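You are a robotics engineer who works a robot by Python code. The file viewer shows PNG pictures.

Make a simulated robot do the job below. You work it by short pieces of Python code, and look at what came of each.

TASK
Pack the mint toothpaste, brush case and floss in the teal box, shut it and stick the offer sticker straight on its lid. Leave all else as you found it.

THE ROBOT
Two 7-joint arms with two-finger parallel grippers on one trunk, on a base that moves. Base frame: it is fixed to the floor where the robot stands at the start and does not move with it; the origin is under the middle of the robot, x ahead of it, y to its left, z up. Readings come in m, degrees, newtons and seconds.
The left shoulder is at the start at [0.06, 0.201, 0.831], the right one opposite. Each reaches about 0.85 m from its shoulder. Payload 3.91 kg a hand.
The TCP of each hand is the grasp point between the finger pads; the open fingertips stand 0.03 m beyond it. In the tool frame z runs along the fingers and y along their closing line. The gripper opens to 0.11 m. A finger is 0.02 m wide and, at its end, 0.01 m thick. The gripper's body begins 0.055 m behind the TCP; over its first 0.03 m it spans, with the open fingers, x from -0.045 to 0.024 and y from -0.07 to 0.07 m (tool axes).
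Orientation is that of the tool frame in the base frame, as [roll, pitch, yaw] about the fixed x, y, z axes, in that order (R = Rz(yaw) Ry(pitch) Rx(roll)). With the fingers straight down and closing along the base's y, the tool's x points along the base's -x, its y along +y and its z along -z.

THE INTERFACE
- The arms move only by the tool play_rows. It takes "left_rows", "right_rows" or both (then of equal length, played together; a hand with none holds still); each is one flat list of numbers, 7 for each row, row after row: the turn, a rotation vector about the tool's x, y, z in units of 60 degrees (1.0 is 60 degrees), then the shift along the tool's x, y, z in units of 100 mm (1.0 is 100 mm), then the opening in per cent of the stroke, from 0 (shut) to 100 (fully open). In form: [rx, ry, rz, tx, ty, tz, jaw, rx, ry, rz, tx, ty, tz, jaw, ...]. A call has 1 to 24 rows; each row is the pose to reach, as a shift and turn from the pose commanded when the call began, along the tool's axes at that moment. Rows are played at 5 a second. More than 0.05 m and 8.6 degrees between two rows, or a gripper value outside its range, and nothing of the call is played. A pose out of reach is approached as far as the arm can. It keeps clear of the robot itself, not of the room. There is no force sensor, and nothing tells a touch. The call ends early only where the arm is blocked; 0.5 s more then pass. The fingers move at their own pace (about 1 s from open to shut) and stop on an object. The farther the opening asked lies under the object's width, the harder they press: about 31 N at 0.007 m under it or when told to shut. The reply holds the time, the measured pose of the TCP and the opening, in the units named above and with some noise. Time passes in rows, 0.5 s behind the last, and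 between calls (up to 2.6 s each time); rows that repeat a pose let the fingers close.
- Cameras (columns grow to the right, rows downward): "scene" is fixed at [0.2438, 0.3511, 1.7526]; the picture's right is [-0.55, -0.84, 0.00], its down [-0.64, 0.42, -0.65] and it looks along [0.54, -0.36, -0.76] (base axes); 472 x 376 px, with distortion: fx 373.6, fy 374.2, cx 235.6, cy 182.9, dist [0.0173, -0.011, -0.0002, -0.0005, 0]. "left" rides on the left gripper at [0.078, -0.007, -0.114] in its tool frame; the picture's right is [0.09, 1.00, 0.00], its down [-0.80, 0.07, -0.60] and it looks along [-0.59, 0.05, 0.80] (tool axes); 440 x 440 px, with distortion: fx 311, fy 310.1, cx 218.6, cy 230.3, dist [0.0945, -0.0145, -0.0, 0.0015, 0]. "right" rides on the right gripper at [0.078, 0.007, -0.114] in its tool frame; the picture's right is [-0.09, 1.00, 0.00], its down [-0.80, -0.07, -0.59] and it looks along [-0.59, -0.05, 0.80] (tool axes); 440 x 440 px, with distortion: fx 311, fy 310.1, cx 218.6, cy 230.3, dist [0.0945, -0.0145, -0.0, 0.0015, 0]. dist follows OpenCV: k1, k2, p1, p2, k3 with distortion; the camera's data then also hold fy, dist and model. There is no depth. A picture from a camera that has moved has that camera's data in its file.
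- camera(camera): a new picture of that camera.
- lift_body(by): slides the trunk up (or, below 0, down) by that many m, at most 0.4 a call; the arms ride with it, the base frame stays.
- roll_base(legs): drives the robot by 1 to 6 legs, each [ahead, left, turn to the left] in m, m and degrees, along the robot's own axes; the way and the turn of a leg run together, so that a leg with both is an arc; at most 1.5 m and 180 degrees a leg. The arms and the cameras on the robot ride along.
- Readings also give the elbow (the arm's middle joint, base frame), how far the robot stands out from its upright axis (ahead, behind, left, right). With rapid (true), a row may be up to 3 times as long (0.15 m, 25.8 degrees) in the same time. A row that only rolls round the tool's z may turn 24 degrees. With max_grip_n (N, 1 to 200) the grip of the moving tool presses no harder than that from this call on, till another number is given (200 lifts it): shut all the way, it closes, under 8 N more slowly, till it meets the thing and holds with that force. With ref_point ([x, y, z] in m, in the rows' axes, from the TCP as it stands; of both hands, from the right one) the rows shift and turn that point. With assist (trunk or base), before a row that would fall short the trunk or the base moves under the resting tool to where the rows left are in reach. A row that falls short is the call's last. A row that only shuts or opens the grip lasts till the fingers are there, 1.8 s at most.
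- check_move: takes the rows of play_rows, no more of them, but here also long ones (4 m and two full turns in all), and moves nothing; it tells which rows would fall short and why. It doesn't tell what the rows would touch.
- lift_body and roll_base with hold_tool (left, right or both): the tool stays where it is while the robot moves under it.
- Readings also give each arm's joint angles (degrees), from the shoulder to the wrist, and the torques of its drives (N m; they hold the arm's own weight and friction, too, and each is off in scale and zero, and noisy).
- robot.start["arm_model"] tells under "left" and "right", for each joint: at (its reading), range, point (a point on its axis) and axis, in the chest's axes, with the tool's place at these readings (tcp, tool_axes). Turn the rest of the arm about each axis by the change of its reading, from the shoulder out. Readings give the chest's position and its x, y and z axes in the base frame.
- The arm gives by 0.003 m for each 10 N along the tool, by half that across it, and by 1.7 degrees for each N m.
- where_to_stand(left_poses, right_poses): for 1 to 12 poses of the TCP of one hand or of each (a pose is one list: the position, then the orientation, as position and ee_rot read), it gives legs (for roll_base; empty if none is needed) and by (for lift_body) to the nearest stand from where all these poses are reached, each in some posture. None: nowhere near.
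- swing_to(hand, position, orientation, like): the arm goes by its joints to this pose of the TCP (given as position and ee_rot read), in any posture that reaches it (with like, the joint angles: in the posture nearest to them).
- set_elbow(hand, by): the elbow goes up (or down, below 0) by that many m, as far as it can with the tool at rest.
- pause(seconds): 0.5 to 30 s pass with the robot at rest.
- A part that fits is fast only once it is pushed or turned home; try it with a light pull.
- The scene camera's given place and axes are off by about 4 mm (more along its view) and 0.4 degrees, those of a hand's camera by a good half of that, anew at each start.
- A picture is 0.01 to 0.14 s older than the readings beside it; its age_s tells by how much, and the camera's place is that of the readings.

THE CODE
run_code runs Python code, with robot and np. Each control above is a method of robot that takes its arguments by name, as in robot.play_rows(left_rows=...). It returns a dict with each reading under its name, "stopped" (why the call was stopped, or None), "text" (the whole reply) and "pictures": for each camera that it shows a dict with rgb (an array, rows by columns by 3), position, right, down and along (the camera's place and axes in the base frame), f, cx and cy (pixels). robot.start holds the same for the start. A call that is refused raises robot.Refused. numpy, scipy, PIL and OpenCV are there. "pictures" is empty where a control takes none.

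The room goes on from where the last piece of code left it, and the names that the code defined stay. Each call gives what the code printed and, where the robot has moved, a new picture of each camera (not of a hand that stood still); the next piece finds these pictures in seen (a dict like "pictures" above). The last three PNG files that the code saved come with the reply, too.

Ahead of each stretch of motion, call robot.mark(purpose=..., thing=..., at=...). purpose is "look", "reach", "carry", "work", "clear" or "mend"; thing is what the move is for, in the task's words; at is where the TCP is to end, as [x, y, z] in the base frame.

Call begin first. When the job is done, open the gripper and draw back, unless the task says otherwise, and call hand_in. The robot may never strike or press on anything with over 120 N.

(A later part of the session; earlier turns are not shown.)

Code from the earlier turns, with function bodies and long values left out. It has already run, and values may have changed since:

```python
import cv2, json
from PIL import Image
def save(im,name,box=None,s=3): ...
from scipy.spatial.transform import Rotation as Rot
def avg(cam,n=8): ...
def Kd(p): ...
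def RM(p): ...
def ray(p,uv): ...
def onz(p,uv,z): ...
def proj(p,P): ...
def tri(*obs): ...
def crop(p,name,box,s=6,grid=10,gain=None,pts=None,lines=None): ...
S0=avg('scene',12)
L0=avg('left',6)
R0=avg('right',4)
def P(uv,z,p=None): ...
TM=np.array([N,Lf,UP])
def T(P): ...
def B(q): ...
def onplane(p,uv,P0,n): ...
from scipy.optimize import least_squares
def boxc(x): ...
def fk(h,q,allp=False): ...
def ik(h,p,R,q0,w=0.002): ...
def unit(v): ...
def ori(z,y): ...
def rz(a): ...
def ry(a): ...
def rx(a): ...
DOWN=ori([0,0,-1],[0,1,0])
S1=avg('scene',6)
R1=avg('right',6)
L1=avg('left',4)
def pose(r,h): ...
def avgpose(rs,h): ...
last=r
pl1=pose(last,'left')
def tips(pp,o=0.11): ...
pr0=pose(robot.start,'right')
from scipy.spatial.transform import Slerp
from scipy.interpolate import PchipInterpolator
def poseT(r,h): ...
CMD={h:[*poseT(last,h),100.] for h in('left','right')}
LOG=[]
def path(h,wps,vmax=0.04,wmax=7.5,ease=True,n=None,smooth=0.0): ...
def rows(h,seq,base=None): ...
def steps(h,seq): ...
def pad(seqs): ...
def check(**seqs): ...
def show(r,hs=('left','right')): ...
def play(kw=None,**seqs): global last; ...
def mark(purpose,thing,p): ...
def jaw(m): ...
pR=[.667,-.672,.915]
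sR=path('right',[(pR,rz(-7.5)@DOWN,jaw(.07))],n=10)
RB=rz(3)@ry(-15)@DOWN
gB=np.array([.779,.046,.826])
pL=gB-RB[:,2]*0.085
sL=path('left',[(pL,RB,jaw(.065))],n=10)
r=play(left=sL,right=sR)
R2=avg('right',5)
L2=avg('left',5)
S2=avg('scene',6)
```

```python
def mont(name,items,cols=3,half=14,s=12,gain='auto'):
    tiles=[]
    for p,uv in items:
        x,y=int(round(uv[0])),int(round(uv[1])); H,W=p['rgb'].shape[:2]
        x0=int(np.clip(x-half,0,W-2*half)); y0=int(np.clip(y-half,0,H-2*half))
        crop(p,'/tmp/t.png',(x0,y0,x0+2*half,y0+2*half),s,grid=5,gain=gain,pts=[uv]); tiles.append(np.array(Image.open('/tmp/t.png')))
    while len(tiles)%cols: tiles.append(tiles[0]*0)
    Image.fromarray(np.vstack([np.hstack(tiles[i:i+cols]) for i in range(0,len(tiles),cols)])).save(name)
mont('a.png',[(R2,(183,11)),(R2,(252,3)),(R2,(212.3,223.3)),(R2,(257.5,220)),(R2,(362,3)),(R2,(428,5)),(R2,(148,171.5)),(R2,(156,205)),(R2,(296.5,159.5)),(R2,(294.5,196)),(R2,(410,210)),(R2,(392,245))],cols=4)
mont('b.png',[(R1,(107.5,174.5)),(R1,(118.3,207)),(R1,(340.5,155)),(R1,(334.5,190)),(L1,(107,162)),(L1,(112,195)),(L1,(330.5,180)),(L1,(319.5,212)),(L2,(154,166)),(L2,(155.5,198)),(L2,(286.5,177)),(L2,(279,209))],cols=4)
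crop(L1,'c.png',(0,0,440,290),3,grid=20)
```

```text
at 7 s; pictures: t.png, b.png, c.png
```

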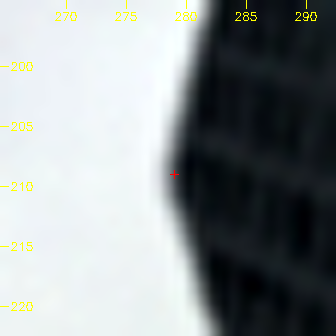

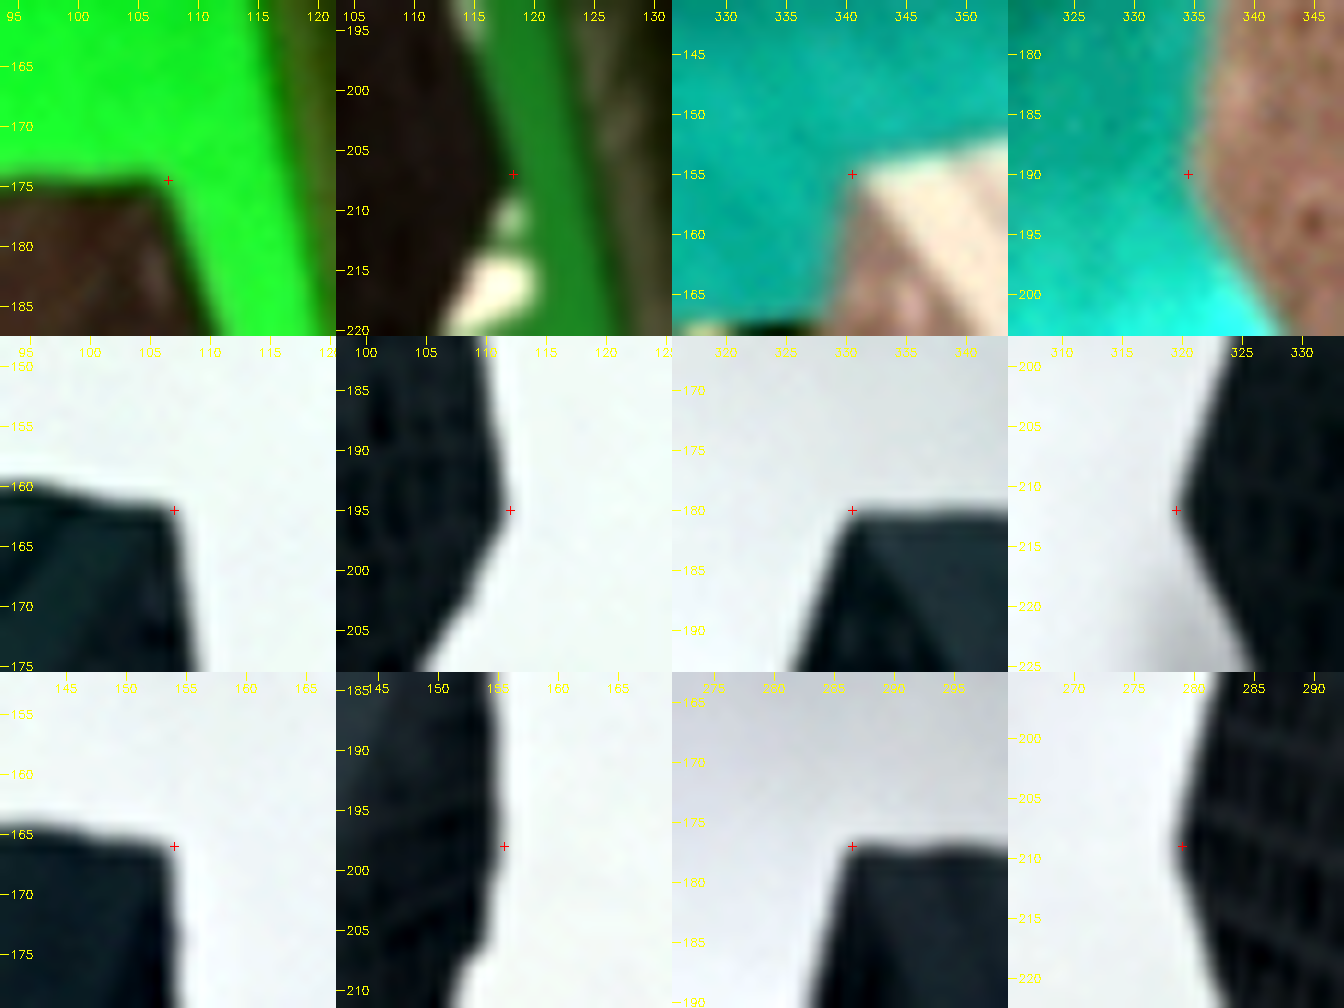

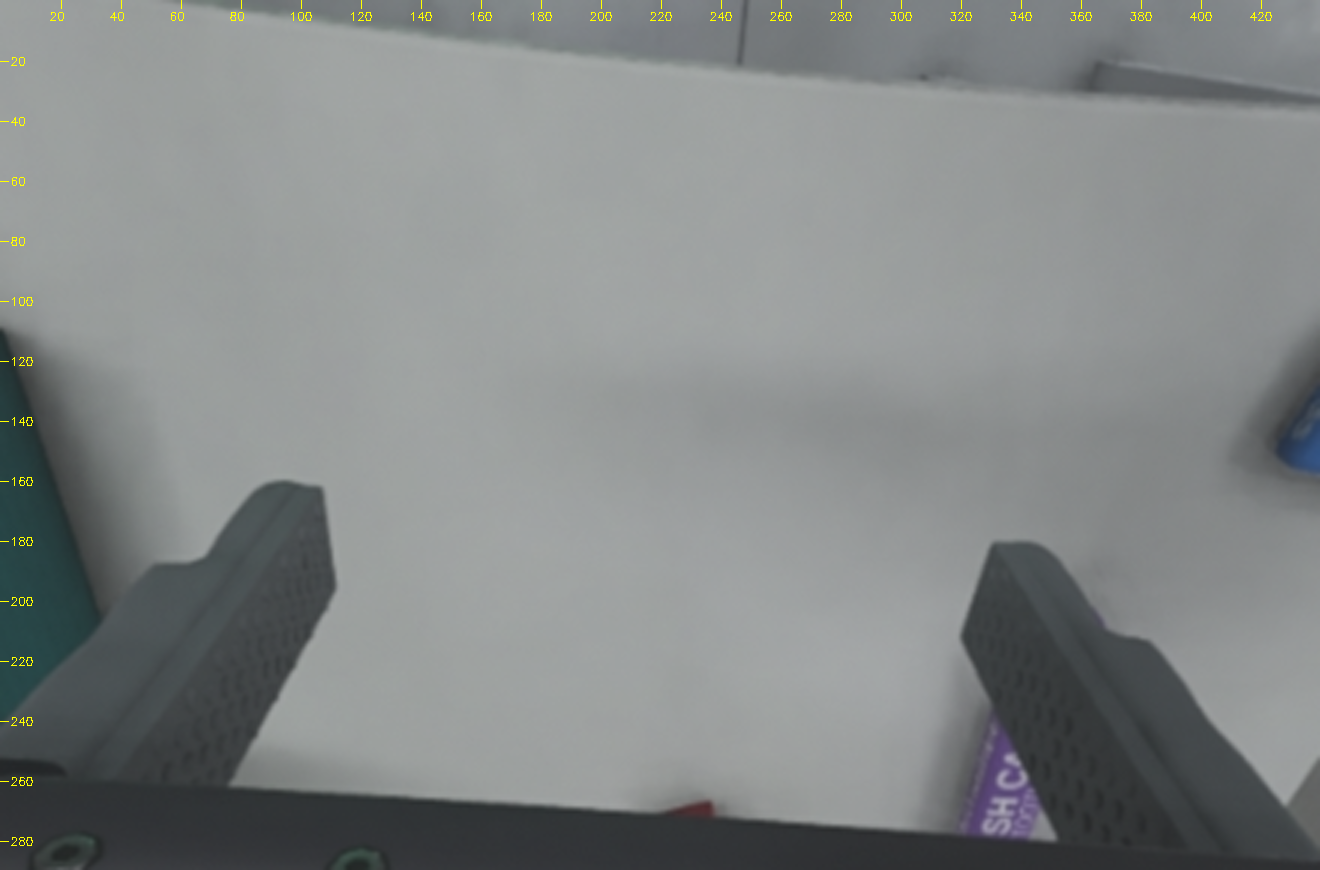

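```python
def crop(p,name,box,s=6,grid=10,gain=None,pts=None,lines=None):
    im=p['rgb'] if isinstance(p,dict) else p
    x0,y0,x1,y1=box
    c=im[y0:y1,x0:x1].astype(np.float32)
    if gain=='auto':
        lo,hi=np.percentile(c,0.5),np.percentile(c,99.5); c=(c-lo)/(hi-lo+1e-6)*255
    elif gain: c=c*gain
    c=cv2.resize(c.clip(0,255).astype(np.uint8),None,fx=s,fy=s,interpolation=cv2.INTER_CUBIC)
    f=lambda q:(int(round(np.clip((q[0]-x0+.5)*s-.5,-1e5,1e5))),int(round(np.clip((q[1]-y0+.5)*s-.5,-1e5,1e5))))
    if grid:
        for x in range((x0//grid+1)*grid,x1,grid):
            X=f((x,0))[0]; cv2.line(c,(X,0),(X,8),(255,120,0),1); cv2.putText(c,str(x),(X-12,20),0,0.38,(255,120,0),1)
        for y in range((y0//grid+1)*grid,y1,grid):
            Y=f((0,y))[1]; cv2.line(c,(0,Y),(8,Y),(255,120,0),1); cv2.putText(c,str(y),(10,Y+4),0,0.38,(255,120,0),1)
    if pts is not None:
        for q in pts: cv2.drawMarker(c,f(q),(255,0,0),cv2.MARKER_CROSS,9,1)
    if lines is not None:
        for L in lines:
            for a,b in zip(L[:-1],L[1:]): cv2.line(c,f(a),f(b),(255,60,60),1,cv2.LINE_AA)
    if name: Image.fromarray(c).save(name)
    return c
def mont(name,items,cols=4,half=14,s=12,gain='auto'):
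    tiles=[]
    for p,uv in items:
        x,y=int(round(uv[0])),int(round(uv[1])); H,W=p['rgb'].shape[:2]
        x0=int(np.clip(x-half,0,W-2*half)); y0=int(np.clip(y-half,0,H-2*half))
        tiles.append(crop(p,None,(x0,y0,x0+2*half,y0+2*half),s,grid=5,gain=gain,pts=[uv]))
    while len(tiles)%cols: tiles.append(tiles[0]*0)
    Image.fromarray(np.vstack([np.hstack(tiles[i:i+cols]) for i in range(0,len(tiles),cols)])).save(name)
mont('a.png',[(R2,(183,11)),(R2,(252,3)),(R2,(212.3,223.3)),(R2,(257.5,220)),(R2,(362,3)),(R2,(428,5)),(R2,(148,171.5)),(R2,(156,205)),(R2,(296.5,159.5)),(R2,(294.5,196)),(R2,(410,210)),(L2,(42,138))])
mont('b.png',[(R0,(92,145)),(R0,(317,4)),(L0,(160,18)),(S0,(342,263)),(S0,(393,167)),(L1,(1,109)),(L1,(237,267)),(S0,(169,252))])
```

```text
at 7 s; pictures: a.png, b.png
```

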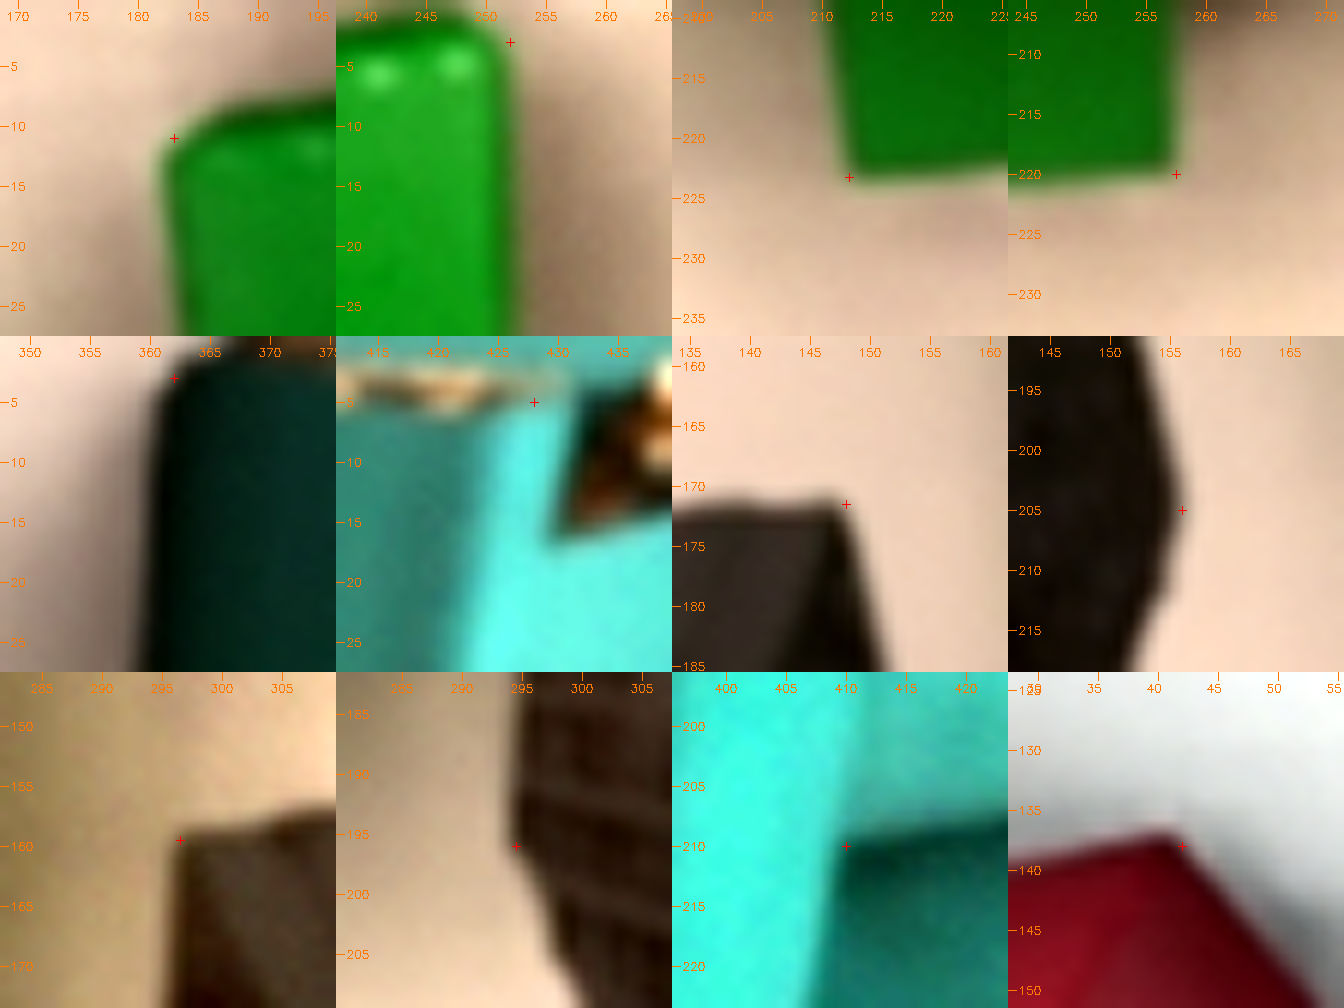

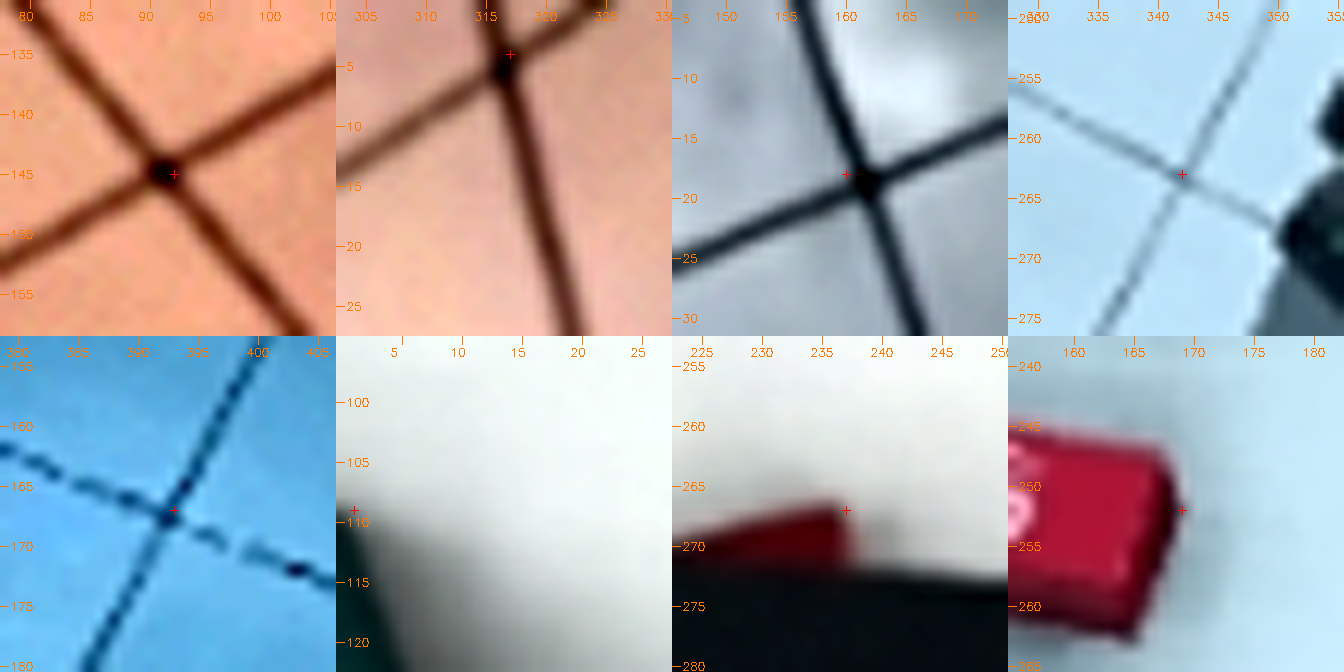

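```python
MOUNT={'right':(np.array([.078,.007,-.114]),np.array([[-.0882,.9961,0],[-.802,-.0709,-.593],[-.5907,-.0525,.8052]])),
       'left':(np.array([.078,-.007,-.114]),np.array([[.0882,.9961,0],[-.802,.0709,-.593],[-.5907,.0525,.8052]]))}
for p_,c_ in[(S0,'scene'),(S1,'scene'),(S2,'scene'),(R0,'right'),(R1,'right'),(R2,'right'),(L0,'left'),(L1,'left'),(L2,'left')]: p_['cam']=c_
_avg=avg
def avg(cam,n=6):
    p=_avg(cam,n); p['cam']=cam; return p
def toolpic(h):
    q=dict(R0 if h=='right' else L0); q['position']=MOUNT[h][0]; q['right'],q['down'],q['along']=MOUNT[h][1]; return q
def corr(p,c,e=None):
    M=RM(p); c=np.array(c)+(0 if e is None else np.array(e))
    q=dict(p); q['position']=np.array(p['position'])+M.T@c[:3]
    q['right'],q['down'],q['along']=Rot.from_rotvec(c[3:6]).as_matrix()@M; return q
class BA:
    def __init__(s): s.par={}; s.fs=[]
    def add(s,n,v,sig=None): s.par[n]=[np.atleast_1d(np.array(v,float)),np.atleast_1d(np.array(v,float)),None if sig is None else np.broadcast_to(np.array(sig,float),np.atleast_1d(v).shape)]
    def un(s,x):
        d={};i=0
        for n,(v,_,_) in s.par.items(): d[n]=x[i:i+len(v)]; i+=len(v)
        return d
    def res(s,x):
        d=s.un(x); d['_c']={}
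        return np.concatenate([np.ravel(f(d)) for _,f in s.fs]+[(d[n]-v0)/sg for n,(v,v0,sg) in s.par.items() if sg is not None])
    def solve(s,verbose=True):
        r=least_squares(s.res,np.concatenate([v[0] for v in s.par.values()]),x_scale='jac',loss='soft_l1',f_scale=2,max_nfev=40); d=s.un(r.x)
        sd=s.un(np.sqrt(np.diag(np.linalg.pinv(r.jac.T@r.jac))))
        for n in s.par: s.par[n][0]=d[n].copy()
        s.d=d; s.sd=sd; d['_c']={}
        if verbose:
            for n in s.par:
                if not n.startswith('e_'): print(n,d[n],'+-',sd[n])
            for n,f in s.fs:
                e=np.ravel(f(d))
                if np.abs(e).max()>2: print('  res',n,e.round(1))
        return d
    def cam(s,d,nm):
        if nm not in d['_c']: p=PICS[nm]; d['_c'][nm]=corr(p,d[p['cam']],d.get('e_'+nm))
        return d['_c'][nm]
    def pic(s,nm,p):
        PICS[nm]=p
        if p['cam']!='scene': s.add('e_'+nm,np.zeros(6),[.0008]*3+[.0015]*3)
    def pt(s,nm,uv,fn,sig=0.7):
        s.fs.append((f'{nm}{uv}',lambda d:(proj(s.cam(d,nm),B(fn(d)))[0]-uv)/sig))
    def ln(s,nm,uv,fa,fb,sig=0.7):
        def f(d):
            c=s.cam(d,nm); n=unit(np.cross(B(fa(d))-c['position'],B(fb(d))-c['position'])); return [ray(c,uv)@n*c['f']/sig]
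        s.fs.append((f'ln {nm}{uv}',f))
PICS={}
ba=BA()
ba.add('scene',np.zeros(6),[.004,.004,.008,.007,.007,.007])
for h in('left','right'): ba.add(h,np.zeros(6),[.0025,.0025,.005,.0045,.0045,.0045])
ba.add('fing',[.0095,0,.03],[.001,.0005,.001]); ba.add('zt',.8)
ba.add('box',[.62,-.47,0,.24,.158,.068]); ba.add('mint',[.667,-.67,-.13,.135,.036,.025]); ba.add('cherry',[.887,-.08,.4]); ba.add('edge',[.52,0])
for nm,p_ in dict(S0=S0,R0=R0,R1=R1,R2=R2,L0=L0,L1=L1,L2=L2).items(): ba.pic(nm,p_)
def cub(c,yaw,a,b,z): return np.array([c[0]+np.cos(yaw)*a-np.sin(yaw)*b,c[1]+np.sin(yaw)*a+np.cos(yaw)*b,z])
def BX(i,j,k,da=0,db=0,dz=0): return lambda d:cub(d['box'],d['box'][2],i*d['box'][4]+da,j*d['box'][3]/2+db,d['zt'][0]+k*d['box'][5]+dz)
def MI(i,j,k,o='mint'): return lambda d:cub(d[o],d[o][2],i*d['mint'][3]/2,j*d['mint'][4]/2,d['zt'][0]+k*d['mint'][5])
for h,o,obs in [('right',.11,[(107.5,174.5),(118.3,207),(340.5,154.7),(334.5,190)]),('right',.07,[(148,171.3),(156,205),(296.3,159),(294.3,195.5)]),
                ('left',.11,[(107,162),(112,195),(330.5,180),(319.5,212)]),('left',.0651,[(154,166),(155.5,198),(286.3,177),(278.6,209)])]:
    def f(d,h=h,o=o,obs=obs):
        w,dy,z=d['fing']; return (proj(corr(toolpic(h),d[h]),[[sx*w,sy*(o/2+dy),z] for sy in(-1,1) for sx in(1,-1)])-np.array(obs))/np.array([.7,1.0])
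    ba.fs.append(('fing'+h,f))
for pp,uv in[(pl1,(229.2,283.3)),(pr0,(351.5,289.8))]:
    ba.pt('S0',uv,lambda d,pp=pp:T(pp[0]+pp[1]@[.0095,.0625,.029]),1.0)
for uv,f in [((271.7,229.7),BX(0,1,0)),((228.6,206.3),BX(1,1,0)),((308.3,178.5),BX(0,-1,0)),((272.8,215.5),BX(0,1,1)),((228.8,191.8),BX(1,1,1)),((310,166),BX(0,-1,1)),((269.3,146),BX(1,-1,1)),
   ((326.3,159.5),MI(-1,-1,1)),((321,165.5),MI(-1,1,1)),((294,141.8),MI(1,-1,1)),((288.2,147.7),MI(1,1,1)),((320.5,170.2),MI(-1,1,0)),((288.3,152.7),MI(1,1,0)),
   ((123,239.3),MI(1,-1,1,'cherry')),((167.3,247),MI(-1,-1,1,'cherry')),((118,250),MI(1,1,1,'cherry')),((165,262.8),MI(-1,1,0,'cherry'))]: ba.pt('S0',uv,f,0.6)
for uv,f in [((63.2,139.3),MI(-1,-1,1)),((111.7,141),MI(-1,1,1)),((100.7,269.5),MI(1,-1,1)),((136.5,269.3),MI(1,1,1)),((120.3,129.7),MI(-1,1,0)),((76.5,127.5),MI(-1,-1,0)),((190,181),BX(0,-1,1)),((196.5,142.3),BX(0,-1,0))]: ba.pt('R1',uv,f,0.8)
for uv,f in [((182,12),MI(-1,-1,1)),((251.5,3),MI(-1,1,1)),((212.1,223.6),MI(1,-1,1)),((257.5,220.3),MI(1,1,1)),((361.5,1),BX(0,-1,0)),((426,2),BX(0,-1,1))]: ba.pt('R2',uv,f,1.0)
ba.pt('L2',(41.3,136.7),MI(-1,1,0,'cherry'),1); ba.pt('L1',(236.7,266),MI(-1,1,0,'cherry'),1); ba.pt('L1',(1,109.5),BX(0,1,0),1.5)
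ba.ln('L1',(33,203),BX(0,1,0),BX(1,1,0),1); ba.ln('R1',(300,132.5),BX(0,-1,0),BX(0,1,0),1); ba.ln('R1',(439,116),BX(0,-1,0),BX(0,1,0),1); ba.ln('R1',(205,269),BX(0,-1,1),BX(1,-1,1),1)
ba.ln('R2',(350.5,185),BX(0,-1,0),BX(1,-1,0),1); ba.ln('R2',(391,245),BX(0,-1,1),BX(1,-1,1),1.5)
ea=lambda d:np.array([d['edge'][0],-.4,d['zt'][0]]); eb=lambda d:np.array([d['edge'][0]+d['edge'][1],.6,d['zt'][0]])
for nm,uv in[('L0',(305,108)),('L0',(180,148)),('R0',(366,243)),('R0',(315,261)),('S0',(375.5,126.5)),('S0',(243,333)),('L1',(248,22.5)),('L1',(120,7.5)),('L1',(420,34))]: ba.ln(nm,uv,ea,eb,1.2)
for nm,uv in[('R0',(91,144.8)),('R0',(316.5,5.5)),('L0',(161.8,18.8)),('S0',(342,263.3)),('S0',(392.3,167.5))]: print(nm,T(onz(PICS[nm],uv,0)))
d=ba.solve()
```

```text
R0 [ 0.4199 -0.8467  0.    ]
R0 [ 0.4136 -0.0455  0.    ]
L0 [ 0.4216 -0.0501  0.    ]
S0 [ 0.4257 -0.8621  0.    ]
S0 [ 0.4328 -1.6711  0.    ]
scene [ 0.0018 -0.0006  0.0051  0.0044  0.0038 -0.0001] +- [0.0032 0.0032 0.0031 0.0029 0.0029 0.0029]
left [ 0.0004  0.0003 -0.0005 -0.0033  0.0033  0.0015] +- [0.0007 0.0009 0.0013 0.0039 0.0037 0.0027]
right [-0.0014  0.0015  0.0059  0.0004  0.0042 -0.0006] +- [0.0006 0.0008 0.0013 0.0034 0.0035 0.0025]
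fing [0.0095 0.0007 0.0296] +- [0.0002 0.0003 0.0009]
zt [0.8005] +- [0.0018]
box [ 0.6182 -0.4628 -0.004   0.2369  0.1555  0.0715] +- [0.0009 0.0008 0.0035 0.0014 0.0015 0.001 ]
mint [ 0.6675 -0.6681 -0.1158  0.1342  0.0354  0.0255] +- [0.0011 0.0009 0.0043 0.001  0.0004 0.001 ]
cherry [ 0.8807 -0.0743  0.3986] +- [0.0018 0.0014 0.013 ]
edge [0.5235 0.0028] +- [0.0017 0.004 ]
  res S0(308.3, 178.5) [-1.1  2.5]
at 7 s; pictures: none, as the robot has not moved
```

```python
ba.add('floor',[.42,-.05,0,.8])
FL_=lambda k:(lambda d:cub(d['floor'],d['floor'][2],0,-k*d['floor'][3],0))
for nm,uv,k in[('R0',(91,144.8),1),('R0',(316.5,5.5),0),('L0',(161.8,18.8),0),('S0',(342,263.3),1),('S0',(392.3,167.5),2)]: ba.pt(nm,uv,FL_(k),0.4)
d=ba.solve(); ZT=d['zt'][0]
def C(p): return corr(p,ba.d[p['cam']])
def PT(p,uv,z): return T(onz(C(p),uv,z))
for z in(.818,.823):
    print('brush L2',[PT(L2,uv,z) for uv in[(199.5,222),(231,222),(215,229.5),(207,20),(267,20)]])
    print('brush S0',[PT(S0,uv,z) for uv in[(111.3,286.3),(168,322.5),(140,297.5),(135,308)]], 'L0',PT(L0,(224,263),z))
    print('floss L0',[PT(L0,uv,z) for uv in[(240,180),(279,175),(281.5,210.5),(244.5,216.5)]])
    print('floss S0',[PT(S1,uv,z) for uv in[(161.5,372),(175.7,357),(190.5,372)]])
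print(PT(L0,(240,175.5),ZT),PT(L0,(278,170),ZT))
```

```text
scene [-0.0005 -0.0017  0.0047  0.0054  0.0017  0.0006] +- [0.0026 0.0027 0.003  0.0025 0.0023 0.0024]
left [ 0.0003  0.0001 -0.0006 -0.0019  0.0028  0.0012] +- [0.0005 0.0007 0.0013 0.0028 0.0029 0.0024]
right [-0.0018  0.0014  0.0057  0.0013  0.002   0.0004] +- [0.0005 0.0007 0.0012 0.0027 0.0025 0.0022]
fing [0.0095 0.0008 0.0296] +- [0.0002 0.0003 0.0009]
zt [0.801] +- [0.0017]
box [ 0.6179 -0.4627 -0.0034  0.2373  0.1555  0.0712] +- [0.0009 0.0008 0.0035 0.0013 0.0015 0.0009]
mint [ 0.6673 -0.6678 -0.114   0.1339  0.0353  0.0255] +- [0.0011 0.0008 0.0041 0.0009 0.0004 0.001 ]
cherry [ 0.8803 -0.074   0.3993] +- [0.0016 0.0013 0.0129]
edge [0.5234 0.0034] +- [0.0016 0.0037]
floor [ 0.4184 -0.0524  0.0093  0.7997] +- [0.0026 0.0024 0.0026 0.0021]
  res S0(308.3, 178.5) [-1.2  2.4]
brush L2 [array([0.8698, 0.0384, 0.818 ]), array([0.8652, 0.0664, 0.818 ]), array([0.8783, 0.0535, 0.818 ]), array([0.7145, 0.0292, 0.818 ]), array([0.7105, 0.0585, 0.818 ])]
brush S0 [array([0.8757, 0.0535, 0.818 ]), array([0.6894, 0.0428, 0.818 ]), array([0.7916, 0.0341, 0.818 ]), array([0.7829, 0.0614, 0.818 ])] L0 [0.6889 0.0463 0.818 ]
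floss L0 [array([0.5744, 0.1007, 0.818 ]), array([0.5819, 0.1432, 0.818 ]), array([0.6288, 0.137 , 0.818 ]), array([0.6236, 0.0928, 0.818 ])]
floss S0 [array([0.6283, 0.1365, 0.818 ]), array([0.622 , 0.0938, 0.818 ]), array([0.5734, 0.0997, 0.818 ])]
brush L2 [array([0.8639, 0.0382, 0.823 ]), array([0.8594, 0.0655, 0.823 ]), array([0.8721, 0.0529, 0.823 ]), array([0.7128, 0.0293, 0.823 ]), array([0.709 , 0.0578, 0.823 ])]
brush S0 [array([0.873 , 0.0544, 0.823 ]), array([0.6876, 0.0438, 0.823 ]), array([0.7893, 0.0351, 0.823 ]), array([0.7806, 0.0623, 0.823 ])] L0 [0.6846 0.0476 0.823 ]
floss L0 [array([0.5719, 0.1011, 0.823 ]), array([0.5792, 0.143 , 0.823 ]), array([0.6254, 0.1369, 0.823 ]), array([0.6203, 0.0933, 0.823 ])]
floss S0 [array([0.6269, 0.1369, 0.823 ]), array([0.6206, 0.0945, 0.823 ]), array([0.5722, 0.1004, 0.823 ])]
[0.5775 0.1008 0.801 ] [0.5843 0.1442 0.801 ]
at 7 s; pictures: none, as the robot has not moved
```

```python
def campose(p):
    h=p['cam']; R=RM(p).T@MOUNT[h][1]; u,s,vt=np.linalg.svd(R); R=u@vt
    return T(np.array(p['position'])-R@MOUNT[h][0]),TM@R
print(campose(R2)[0],campose(L2)[0])
def blend(h,k=.5,pic=None):
    p,R=poseT(last,h)
    if pic is not None: p=(p+campose(pic)[0])/2
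    CMD[h][0]=CMD[h][0]+k*(p-CMD[h][0]); CMD[h][1]=Rot.from_rotvec(k*Rot.from_matrix(R@CMD[h][1].T).as_rotvec()).as_matrix()@CMD[h][1]
blend('left',.7,L2); blend('right',.7,R2)
RMi=rz(-6.5)@DOWN; gM=np.array([.6673,-.6678,.835]); RB=rz(3.2)@ry(-15)@DOWN; gB=np.array([.776,.0477,.836])
sR=path('right',[(gM,RMi,jaw(.056))],n=5); sL=path('left',[(gB,RB,jaw(.05))],n=5)
sR+=[(gM,RMi,0)]; sL+=[(gB,RB,0)]
mark('reach','mint toothpaste (right hand) and brush case (left hand)',gM)
r=play(dict(max_grip_n=15),left=sL,right=sR)
```

```text
[ 0.6673 -0.6712  0.9177] [0.7593 0.0437 0.9088]
left T [0.7731 0.0475 0.8345] err mm [-2.9 -0.2 -1.5] deg [-0.2 -0.1  0.3] open 0.0293 q [18.0, 36.1, -3.3, 52.9, -12.1, 69.5, -17.3] tq [-5.41, -16.57, 1.6, -7.37, 0.0, -0.26, 0.1] elb [ 0.43 -0.06  1.07]
right T [ 0.6666 -0.6682  0.8381] err mm [-0.7 -0.4  3.1] deg [-0.1  0.1 -0.4] open 0.0349 q [-5.2, 23.3, -3.3, 83.8, -19.5, 74.7, 14.3] tq [-3.29, -10.96, 0.12, -3.96, -0.12, 0.12, -0.05] elb [ 0.37 -0.71  1.13]
t 9.5 stopped None chest z 0.8303
at 10 s; pictures: scene, right, left
```

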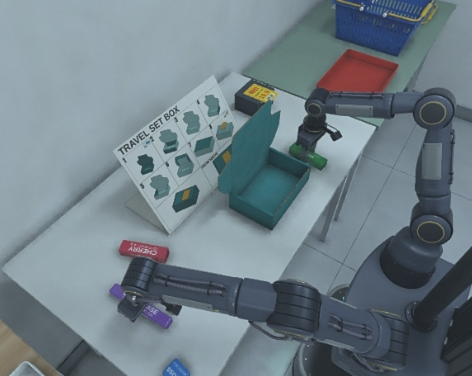

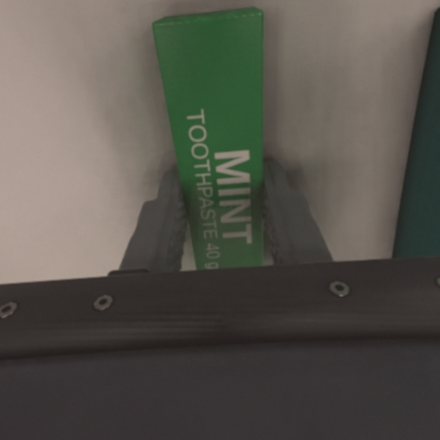

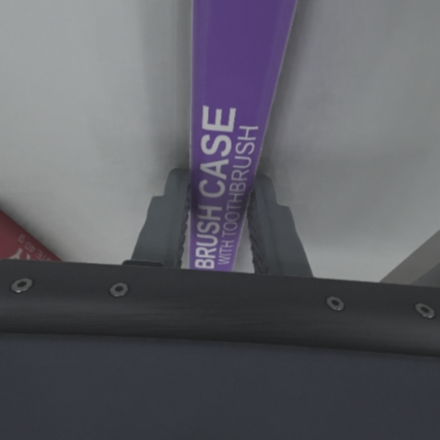

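```python
R3=avg('right',3); L3=avg('left',3)
print(campose(R3)[0],campose(L3)[0])
print([PT(R3,uv,.8265) for uv in[(152.5,24),(263,13)]])
HANDPTS=np.array([[x,y,z] for x in(-.045,.024) for y in(-.07,.07) for z in(-.055,-.085,-.12)])
def handpts(p,R,o=0.0):
    F=np.array([[x,s*(o/2+dy),z] for x in(-.01,.01) for s in(1,-1) for dy,z in((0,.03),(.01,.03),(.013,.012),(.02,.008),(.02,-.055))])
    return p+F@R.T,p+HANDPTS@R.T
# brush pose in the left hand
pg=(poseT(last,'left')[0]+campose(L3)[0])/2; Rg=CMD['left'][1]
bc=Rg.T@(np.array([.782,.048,.8115])-pg); bR=Rg.T@rz(3.2)
RBp=ry(-22)@rz(-93.2)@RB
BR=np.array([[x*.093,y*.0145,z*.0105] for x in(-1,1) for y in(-1,1) for z in(-1,1)])
cen=np.array([.729,-.4627,.821]); pBp=cen-RBp@bc
F,H=handpts(pBp,RBp,.0293); br=cen+BR@(RBp@bR).T
print('tcp',pBp,'brush min z',br[:,2].min(),'finger min z',F[:,2].min()); print(H); print(F[F[:,2]<.835])
pM=np.array([.668,-.4867,.839]); RMp=rz(89.8)@DOWN
def seqR():
    return path('right',[([.667,-.664,.895],rz(14)@DOWN,0),([.667,-.62,.928],rz(38)@DOWN,0),([.668,-.52,.93],rz(78)@DOWN,0),([.668,-.4875,.895],RMp,0),(pM+[0,0,.012],RMp,0,.025),(pM,RMp,0,.012)],smooth=1)
sR=seqR(); wL=np.array([.68,-.17,.945]); RLw=ry(-10)@rz(-85)@RB
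sL=path('left',[([.765,.04,.885],rz(-8)@RB,0),([.72,-.04,.935],ry(-3)@rz(-40)@RB,0),(wL,RLw,0)],smooth=1,n=len(sR))
check(left=sL,right=sR)
```

```text
[ 0.6686 -0.6701  0.8376] [0.7744 0.0462 0.8359]
[array([ 0.5996, -0.679 ,  0.8265]), array([ 0.604 , -0.6445,  0.8265])]
tcp [ 0.7195 -0.4544  0.8427] brush min z 0.805832773922518 finger min z 0.804201065407447
[[ 0.6303 -0.4837  0.8765]
 [ 0.6195 -0.4759  0.9034]
 [ 0.6068 -0.4668  0.9347]
 [ 0.7601 -0.4837  0.929 ]
 [ 0.7493 -0.4759  0.9558]
 [ 0.7366 -0.4668  0.9872]
 [ 0.637  -0.417   0.86  ]
 [ 0.6262 -0.4092  0.8868]
 [ 0.6135 -0.4002  0.9182]
 [ 0.7668 -0.417   0.9124]
 [ 0.756  -0.4092  0.9393]
 [ 0.7433 -0.4002  0.9706]]
[[ 0.743  -0.4718  0.8237]
 [ 0.7522 -0.4718  0.8275]
 [ 0.7158 -0.4718  0.8127]
 [ 0.7065 -0.4718  0.809 ]
 [ 0.6972 -0.4672  0.824 ]
 [ 0.6893 -0.4662  0.825 ]
 [ 0.7449 -0.4525  0.8189]
 [ 0.7542 -0.4525  0.8227]
 [ 0.7177 -0.4525  0.8079]
 [ 0.7085 -0.4525  0.8042]
 [ 0.6992 -0.4479  0.8192]
 [ 0.6912 -0.4468  0.8202]]
{'left': array([0.028, 5.236]), 'right': array([0.032, 7.027])} 18 rows
every row is in reach
at 10 s; pictures: scene
```

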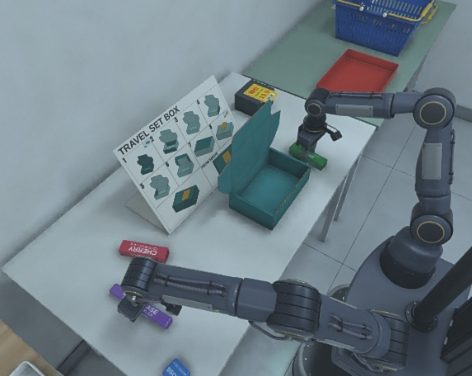

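```python
tp=corr(toolpic('right'),ba.d['right'])
print('finger profile',[onplane(tp,uv,np.array([.0095,0,0]),np.array([1.,0,0]))-[0,.055,0] for uv in[(340.5,154.7),(357,152.5),(367,157),(384,179),(403,180.5),(422,199)]])
pM=np.array([.666,-.4867,.8405])
sR=path('right',[([.667,-.664,.895],rz(14)@DOWN,0),([.667,-.615,.928],rz(40)@DOWN,0),([.667,-.515,.93],rz(79)@DOWN,0),([.666,-.487,.902],RMp,0),(pM+[0,0,.012],RMp,0,.025),(pM,RMp,0,.012)],smooth=1)
sL=path('left',[([.765,.04,.885],rz(-8)@RB,0),([.72,-.04,.935],ry(-3)@rz(-40)@RB,0),(wL,RLw,0)],smooth=1,n=len(sR))
mark('carry','mint toothpaste into the teal box',pM)
r=play(left=sL,right=sR)
R4=avg('right',4); L4=avg('left',4); print(campose(R4)[0],campose(L4)[0])
```

```text
finger profile [array([0.0095, 0.0008, 0.0298]), array([0.0095, 0.0083, 0.0305]), array([0.0095, 0.0106, 0.0247]), array([0.0095, 0.0094, 0.0035]), array([0.0095, 0.0152, 0.001 ]), array([ 0.0095,  0.0151, -0.0129])]
left T [ 0.6783 -0.1697  0.9447] err mm [-1.7  0.3 -0.3] deg [-0.   0.  -0.1] open 0.0293 q [10.3, 15.4, 17.2, 76.0, -10.7, 78.0, -77.9] tq [-3.75, -10.33, 3.24, -7.47, 0.35, -0.25, -0.01] elb [ 0.32 -0.08  1.13]
right T [ 0.6655 -0.4843  0.8416] err mm [-0.5  2.4  1.1] deg [-0.1 -0.1 -0.1] open 0.0349 q [-13.9, 34.2, 16.5, 80.2, -27.5, 78.4, -53.0] tq [-3.2, -12.39, 0.73, -3.39, 0.03, 0.07, 0.01] elb [ 0.42 -0.67  1.11]
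t 13.6 stopped None chest z 0.8303
[ 0.665  -0.4839  0.8402] [ 0.6785 -0.172   0.9474]
at 14 s; pictures: scene, right, left
```

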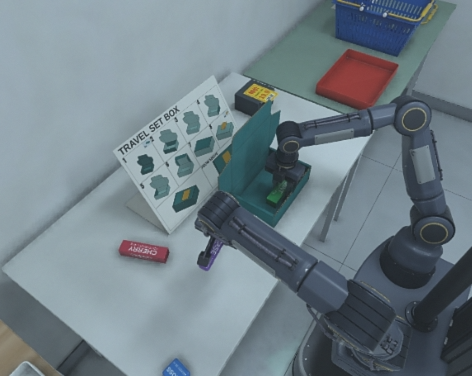

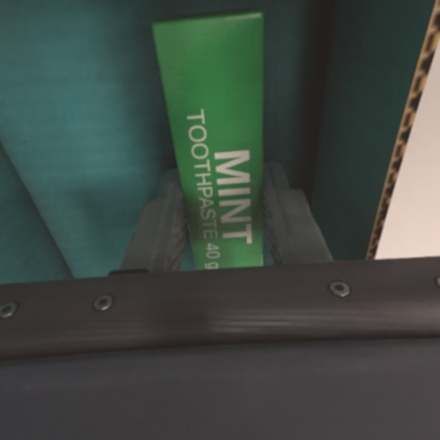

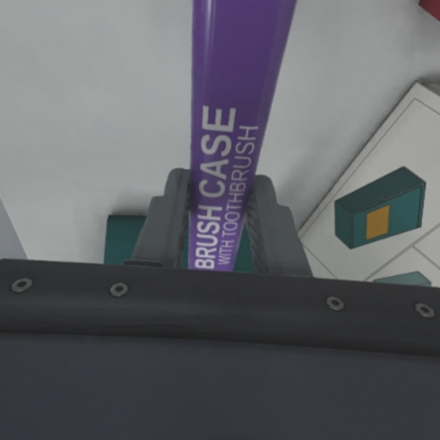

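```python
crop(L4,'a.png',(310,140,440,290),8,gain=1.3)
blend('left',.4,L4)
def flapR(side,phi,beta=30): # side +1 left flap, -1 right flap
    return rz(side*(-90+phi))@ry(-(90-beta))@DOWN
RW=flapR(-1,0); wR=np.array([.770,-.705,1.02])
j=jaw(.046)
rel=[(CMD['right'][0].copy(),CMD['right'][1].copy(),j)]
c0=list(CMD['right']); CMD['right'][2]=j
sR=rel+path('right',[([.666,-.488,.895],rz(90)@ry(-5)@DOWN,j),([.668,-.56,.955],rz(90)@ry(-22)@DOWN,j),([.685,-.66,.995],rz(90)@ry(-42)@DOWN,jaw(.04)),(wR,RW,jaw(.035))],smooth=1); CMD['right']=c0
pBp=np.array([.7195,-.4544,.8447])
sL=[tuple(CMD['left'])]*4+path('left',[([.695,-.40,.94],RBp,0),([.703,-.453,.915],RBp,0),(pBp+[-.002,0,.018],RBp,0,.025),(pBp,RBp,0,.012)],smooth=1)
check(left=sL,right=sR)
sq,n=pad(dict(left=sL,right=sR)); print([round(a[0][1]-b[0][1],2) for a,b in zip(sq['left'],sq['right'])])
```

```text
{'left': array([0.04 , 2.361]), 'right': array([0.042, 6.779])} 17 rows
right hand would fall short: row 11, 12, 13, 14, 15, 16, 17 (row 11: joint 6 at its end (1 is at the shoulder); short by 0.013 m and 2.0 degrees; the last pose is in reach with the trunk moved by 0.05 m; with assist the robot looks for a place from which the rows are in reach)
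[np.float64(0.32), np.float64(0.32), np.float64(0.32), np.float64(0.34), np.float64(0.35), np.float64(0.35), np.float64(0.35), np.float64(0.34), np.float64(0.33), np.float64(0.31), np.float64(0.29), np.float64(0.25), np.float64(0.25), np.float64(0.25), np.float64(0.25), np.float64(0.25), np.float64(0.25)]
at 14 s; pictures: scene, a.png
```

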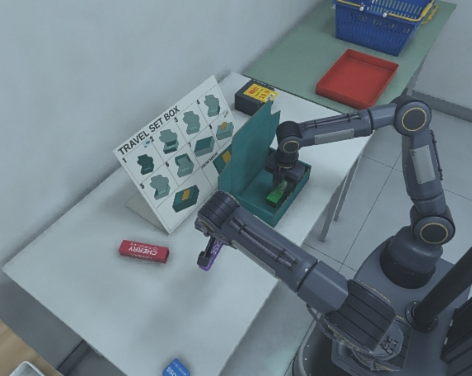

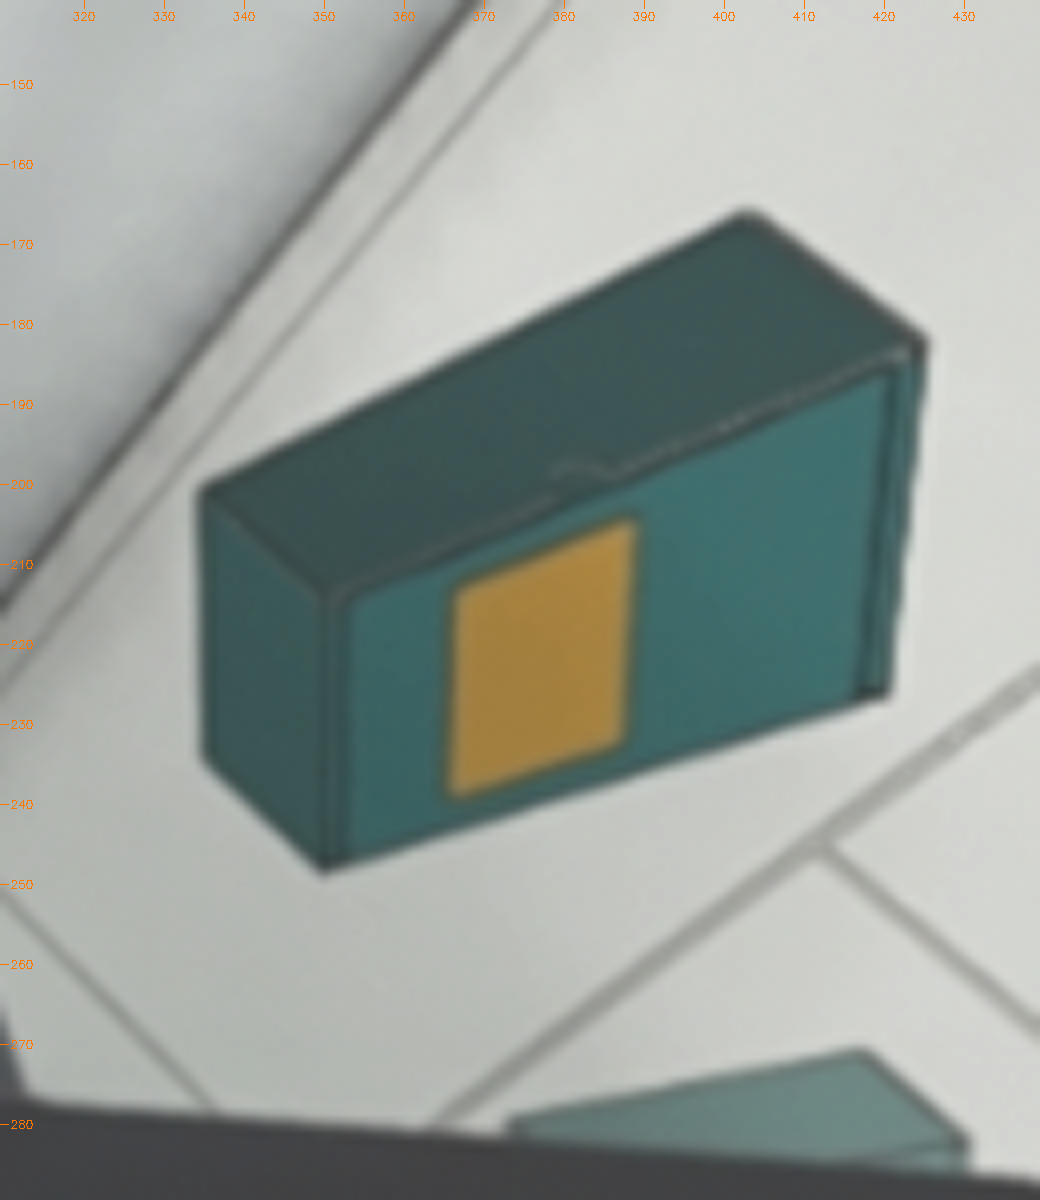

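```python
wR=np.array([.768,-.682,.912])
c0=list(CMD['right']); CMD['right'][2]=j
sR=rel+path('right',[([.666,-.488,.89],rz(90)@ry(-5)@DOWN,j),([.668,-.555,.928],rz(90)@ry(-22)@DOWN,j),([.685,-.655,.925],rz(90)@ry(-42)@DOWN,jaw(.04)),(wR,RW,jaw(.035))],smooth=1); CMD['right']=c0
check(left=sL,right=sR)
for p_,R_,j_ in sR:
    F,H=handpts(p_,R_,j_*.0011); print(p_,F[:,2].min().round(3),F[:,1].max().round(3),F[:,0].max().round(3),H[:,0].max().round(3),H[:,1].max().round(3))
```

```text
{'left': array([0.04 , 2.361]), 'right': array([0.039, 6.662])} 17 rows
every row is in reach
[ 0.666  -0.4867  0.8405] 0.811 -0.477 0.709 0.736 -0.441
[ 0.666  -0.4869  0.8633] 0.833 -0.476 0.709 0.736 -0.444
[ 0.666  -0.4887  0.8934] 0.863 -0.476 0.709 0.736 -0.45
[ 0.6665 -0.509   0.9139] 0.882 -0.493 0.709 0.736 -0.477
[ 0.6675 -0.5425  0.9267] 0.895 -0.523 0.71 0.737 -0.518
[ 0.6694 -0.5753  0.9278] 0.897 -0.553 0.712 0.739 -0.559
[ 0.674  -0.6142  0.927 ] 0.896 -0.59 0.715 0.744 -0.606
[ 0.6813 -0.647   0.9256] 0.896 -0.62 0.722 0.751 -0.647
[ 0.6946 -0.664   0.9234] 0.895 -0.635 0.734 0.765 -0.672
[ 0.724  -0.6763  0.9188] 0.893 -0.646 0.763 0.794 -0.693
[ 0.7533 -0.6814  0.9143] 0.89 -0.651 0.791 0.823 -0.704
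[ 0.768 -0.682  0.912] 0.888 -0.651 0.806 0.838 -0.707
at 14 s; pictures: scene
```

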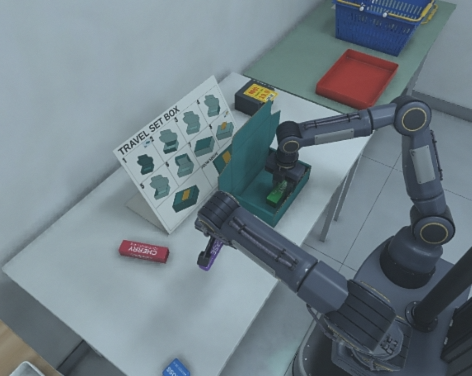

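```python
mark('carry','brush case into the teal box',pBp)
r=play(left=sL,right=sR)
R5=avg('right',5); L5=avg('left',5); S5=avg('scene',5); print(campose(R5)[0],campose(L5)[0])
crop(S5,'a.png',(190,80,340,250),7,gain=1.4)
```

```text
left T [ 0.7182 -0.4519  0.8439] err mm [-1.3  2.5 -0.8] deg [-0.2  0.   0.3] open 0.0293 q [-19.3, 37.5, 18.0, 82.4, -34.1, 49.5, -44.1] tq [-4.74, -13.48, 3.58, -7.17, -0.05, -0.55, 0.03] elb [ 0.43 -0.18  1.11]
right T [ 0.7676 -0.6829  0.9116] err mm [-0.4 -0.9 -0.4] deg [ 0.1  0.1 -0.4] open 0.0349 q [25.9, 48.1, 25.1, 38.6, 21.6, 101.1, -94.3] tq [-3.87, -18.62, 1.35, -2.95, 0.95, 0.02, -0.03] elb [ 0.46 -0.8   1.  ]
t 18.3 stopped None chest z 0.8314
[ 0.7695 -0.6811  0.9113] [ 0.7186 -0.4541  0.8455]
at 18 s; pictures: scene, right, left, a.png
```

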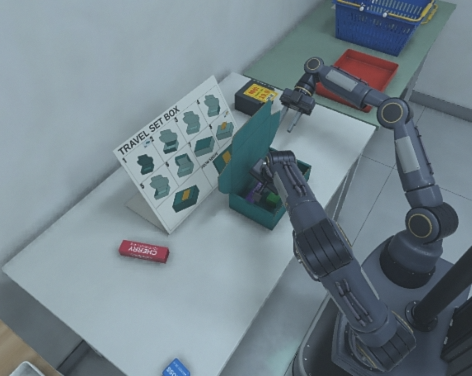

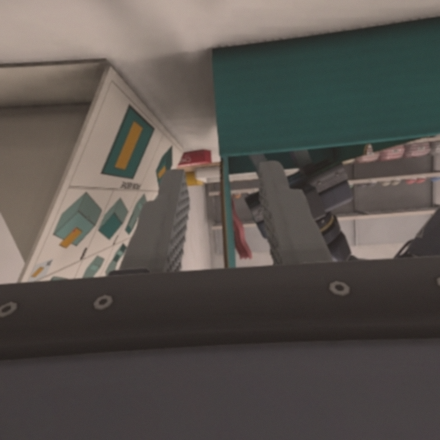

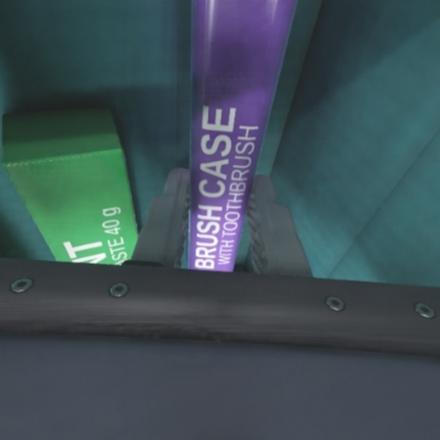

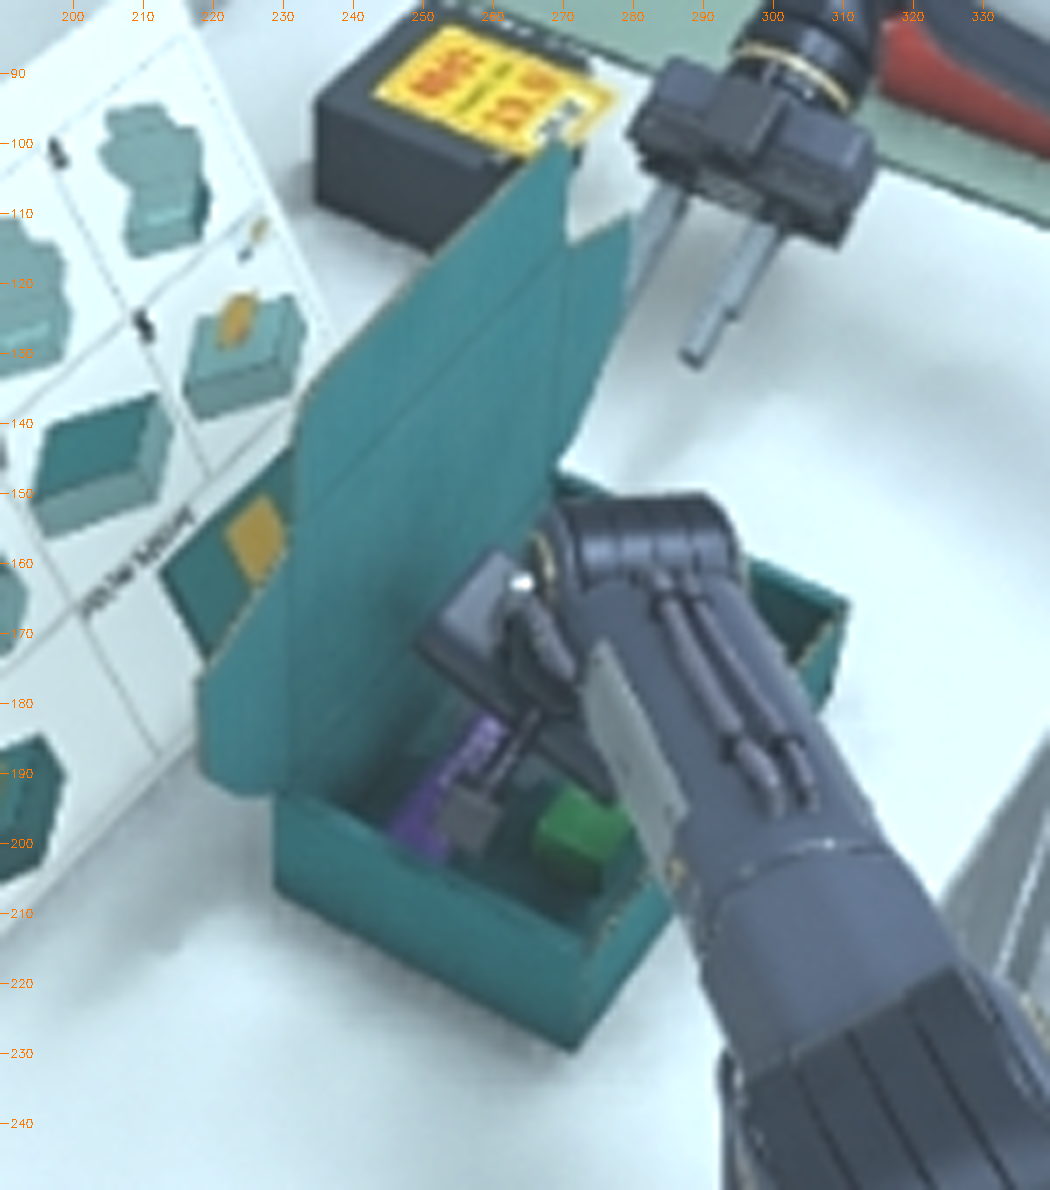

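```python
RF=rz(-97.5)@DOWN; gF=np.array([.601,.1185,.835])
j=jaw(.040); c0=list(CMD['left']); rel=[(c0[0].copy(),c0[1].copy(),j)]; CMD['left'][2]=j
sL=rel+path('left',[(pBp+[-.018,.006,.05],RBp,j,.03),([.68,-.41,.935],ry(-18)@rz(-91)@ry(-13)@DOWN,j),([.63,-.15,.94],ry(-8)@rz(-94)@ry(-6)@DOWN,jaw(.06),.045),([.603,.085,.905],RF,jaw(.072),.045),([.601,.1185,.865],RF,jaw(.072),.03),(gF,RF,jaw(.072),.022)],smooth=1)+[(gF,RF,0)]
CMD['left']=c0
check(left=sL)
```

```text
{'left': array([0.048, 2.814])} 22 rows
every row is in reach
at 18 s; pictures: scene
```

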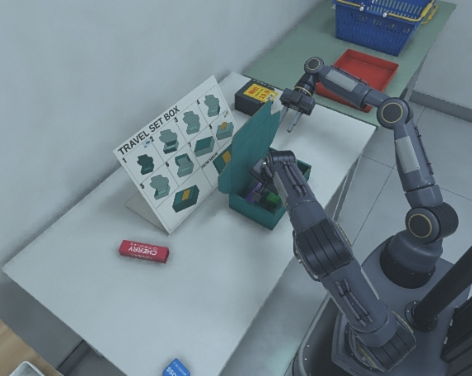

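```python
mark('reach','floss',gF)
r=play(left=sL)
L6=avg('left',4); S6=avg('scene',6); print(campose(L6)[0])
crop(S6,'a.png',(205,85,335,240),8,gain=1.4)
```

```text
left T [0.5998 0.1207 0.834 ] err mm [-1.2  2.2 -1. ] deg [-0.  -0.1  0.2] open 0.0512 q [33.9, 21.0, 0.3, 70.1, -17.0, 77.9, -128.7] tq [-3.98, -13.33, 1.97, -6.58, -0.02, -0.02, 0.07] elb [ 0.34 -0.04  1.1 ]
t 24.5 stopped None chest z 0.8294
[0.601  0.1197 0.8349]
at 25 s; pictures: scene, left, a.png
```

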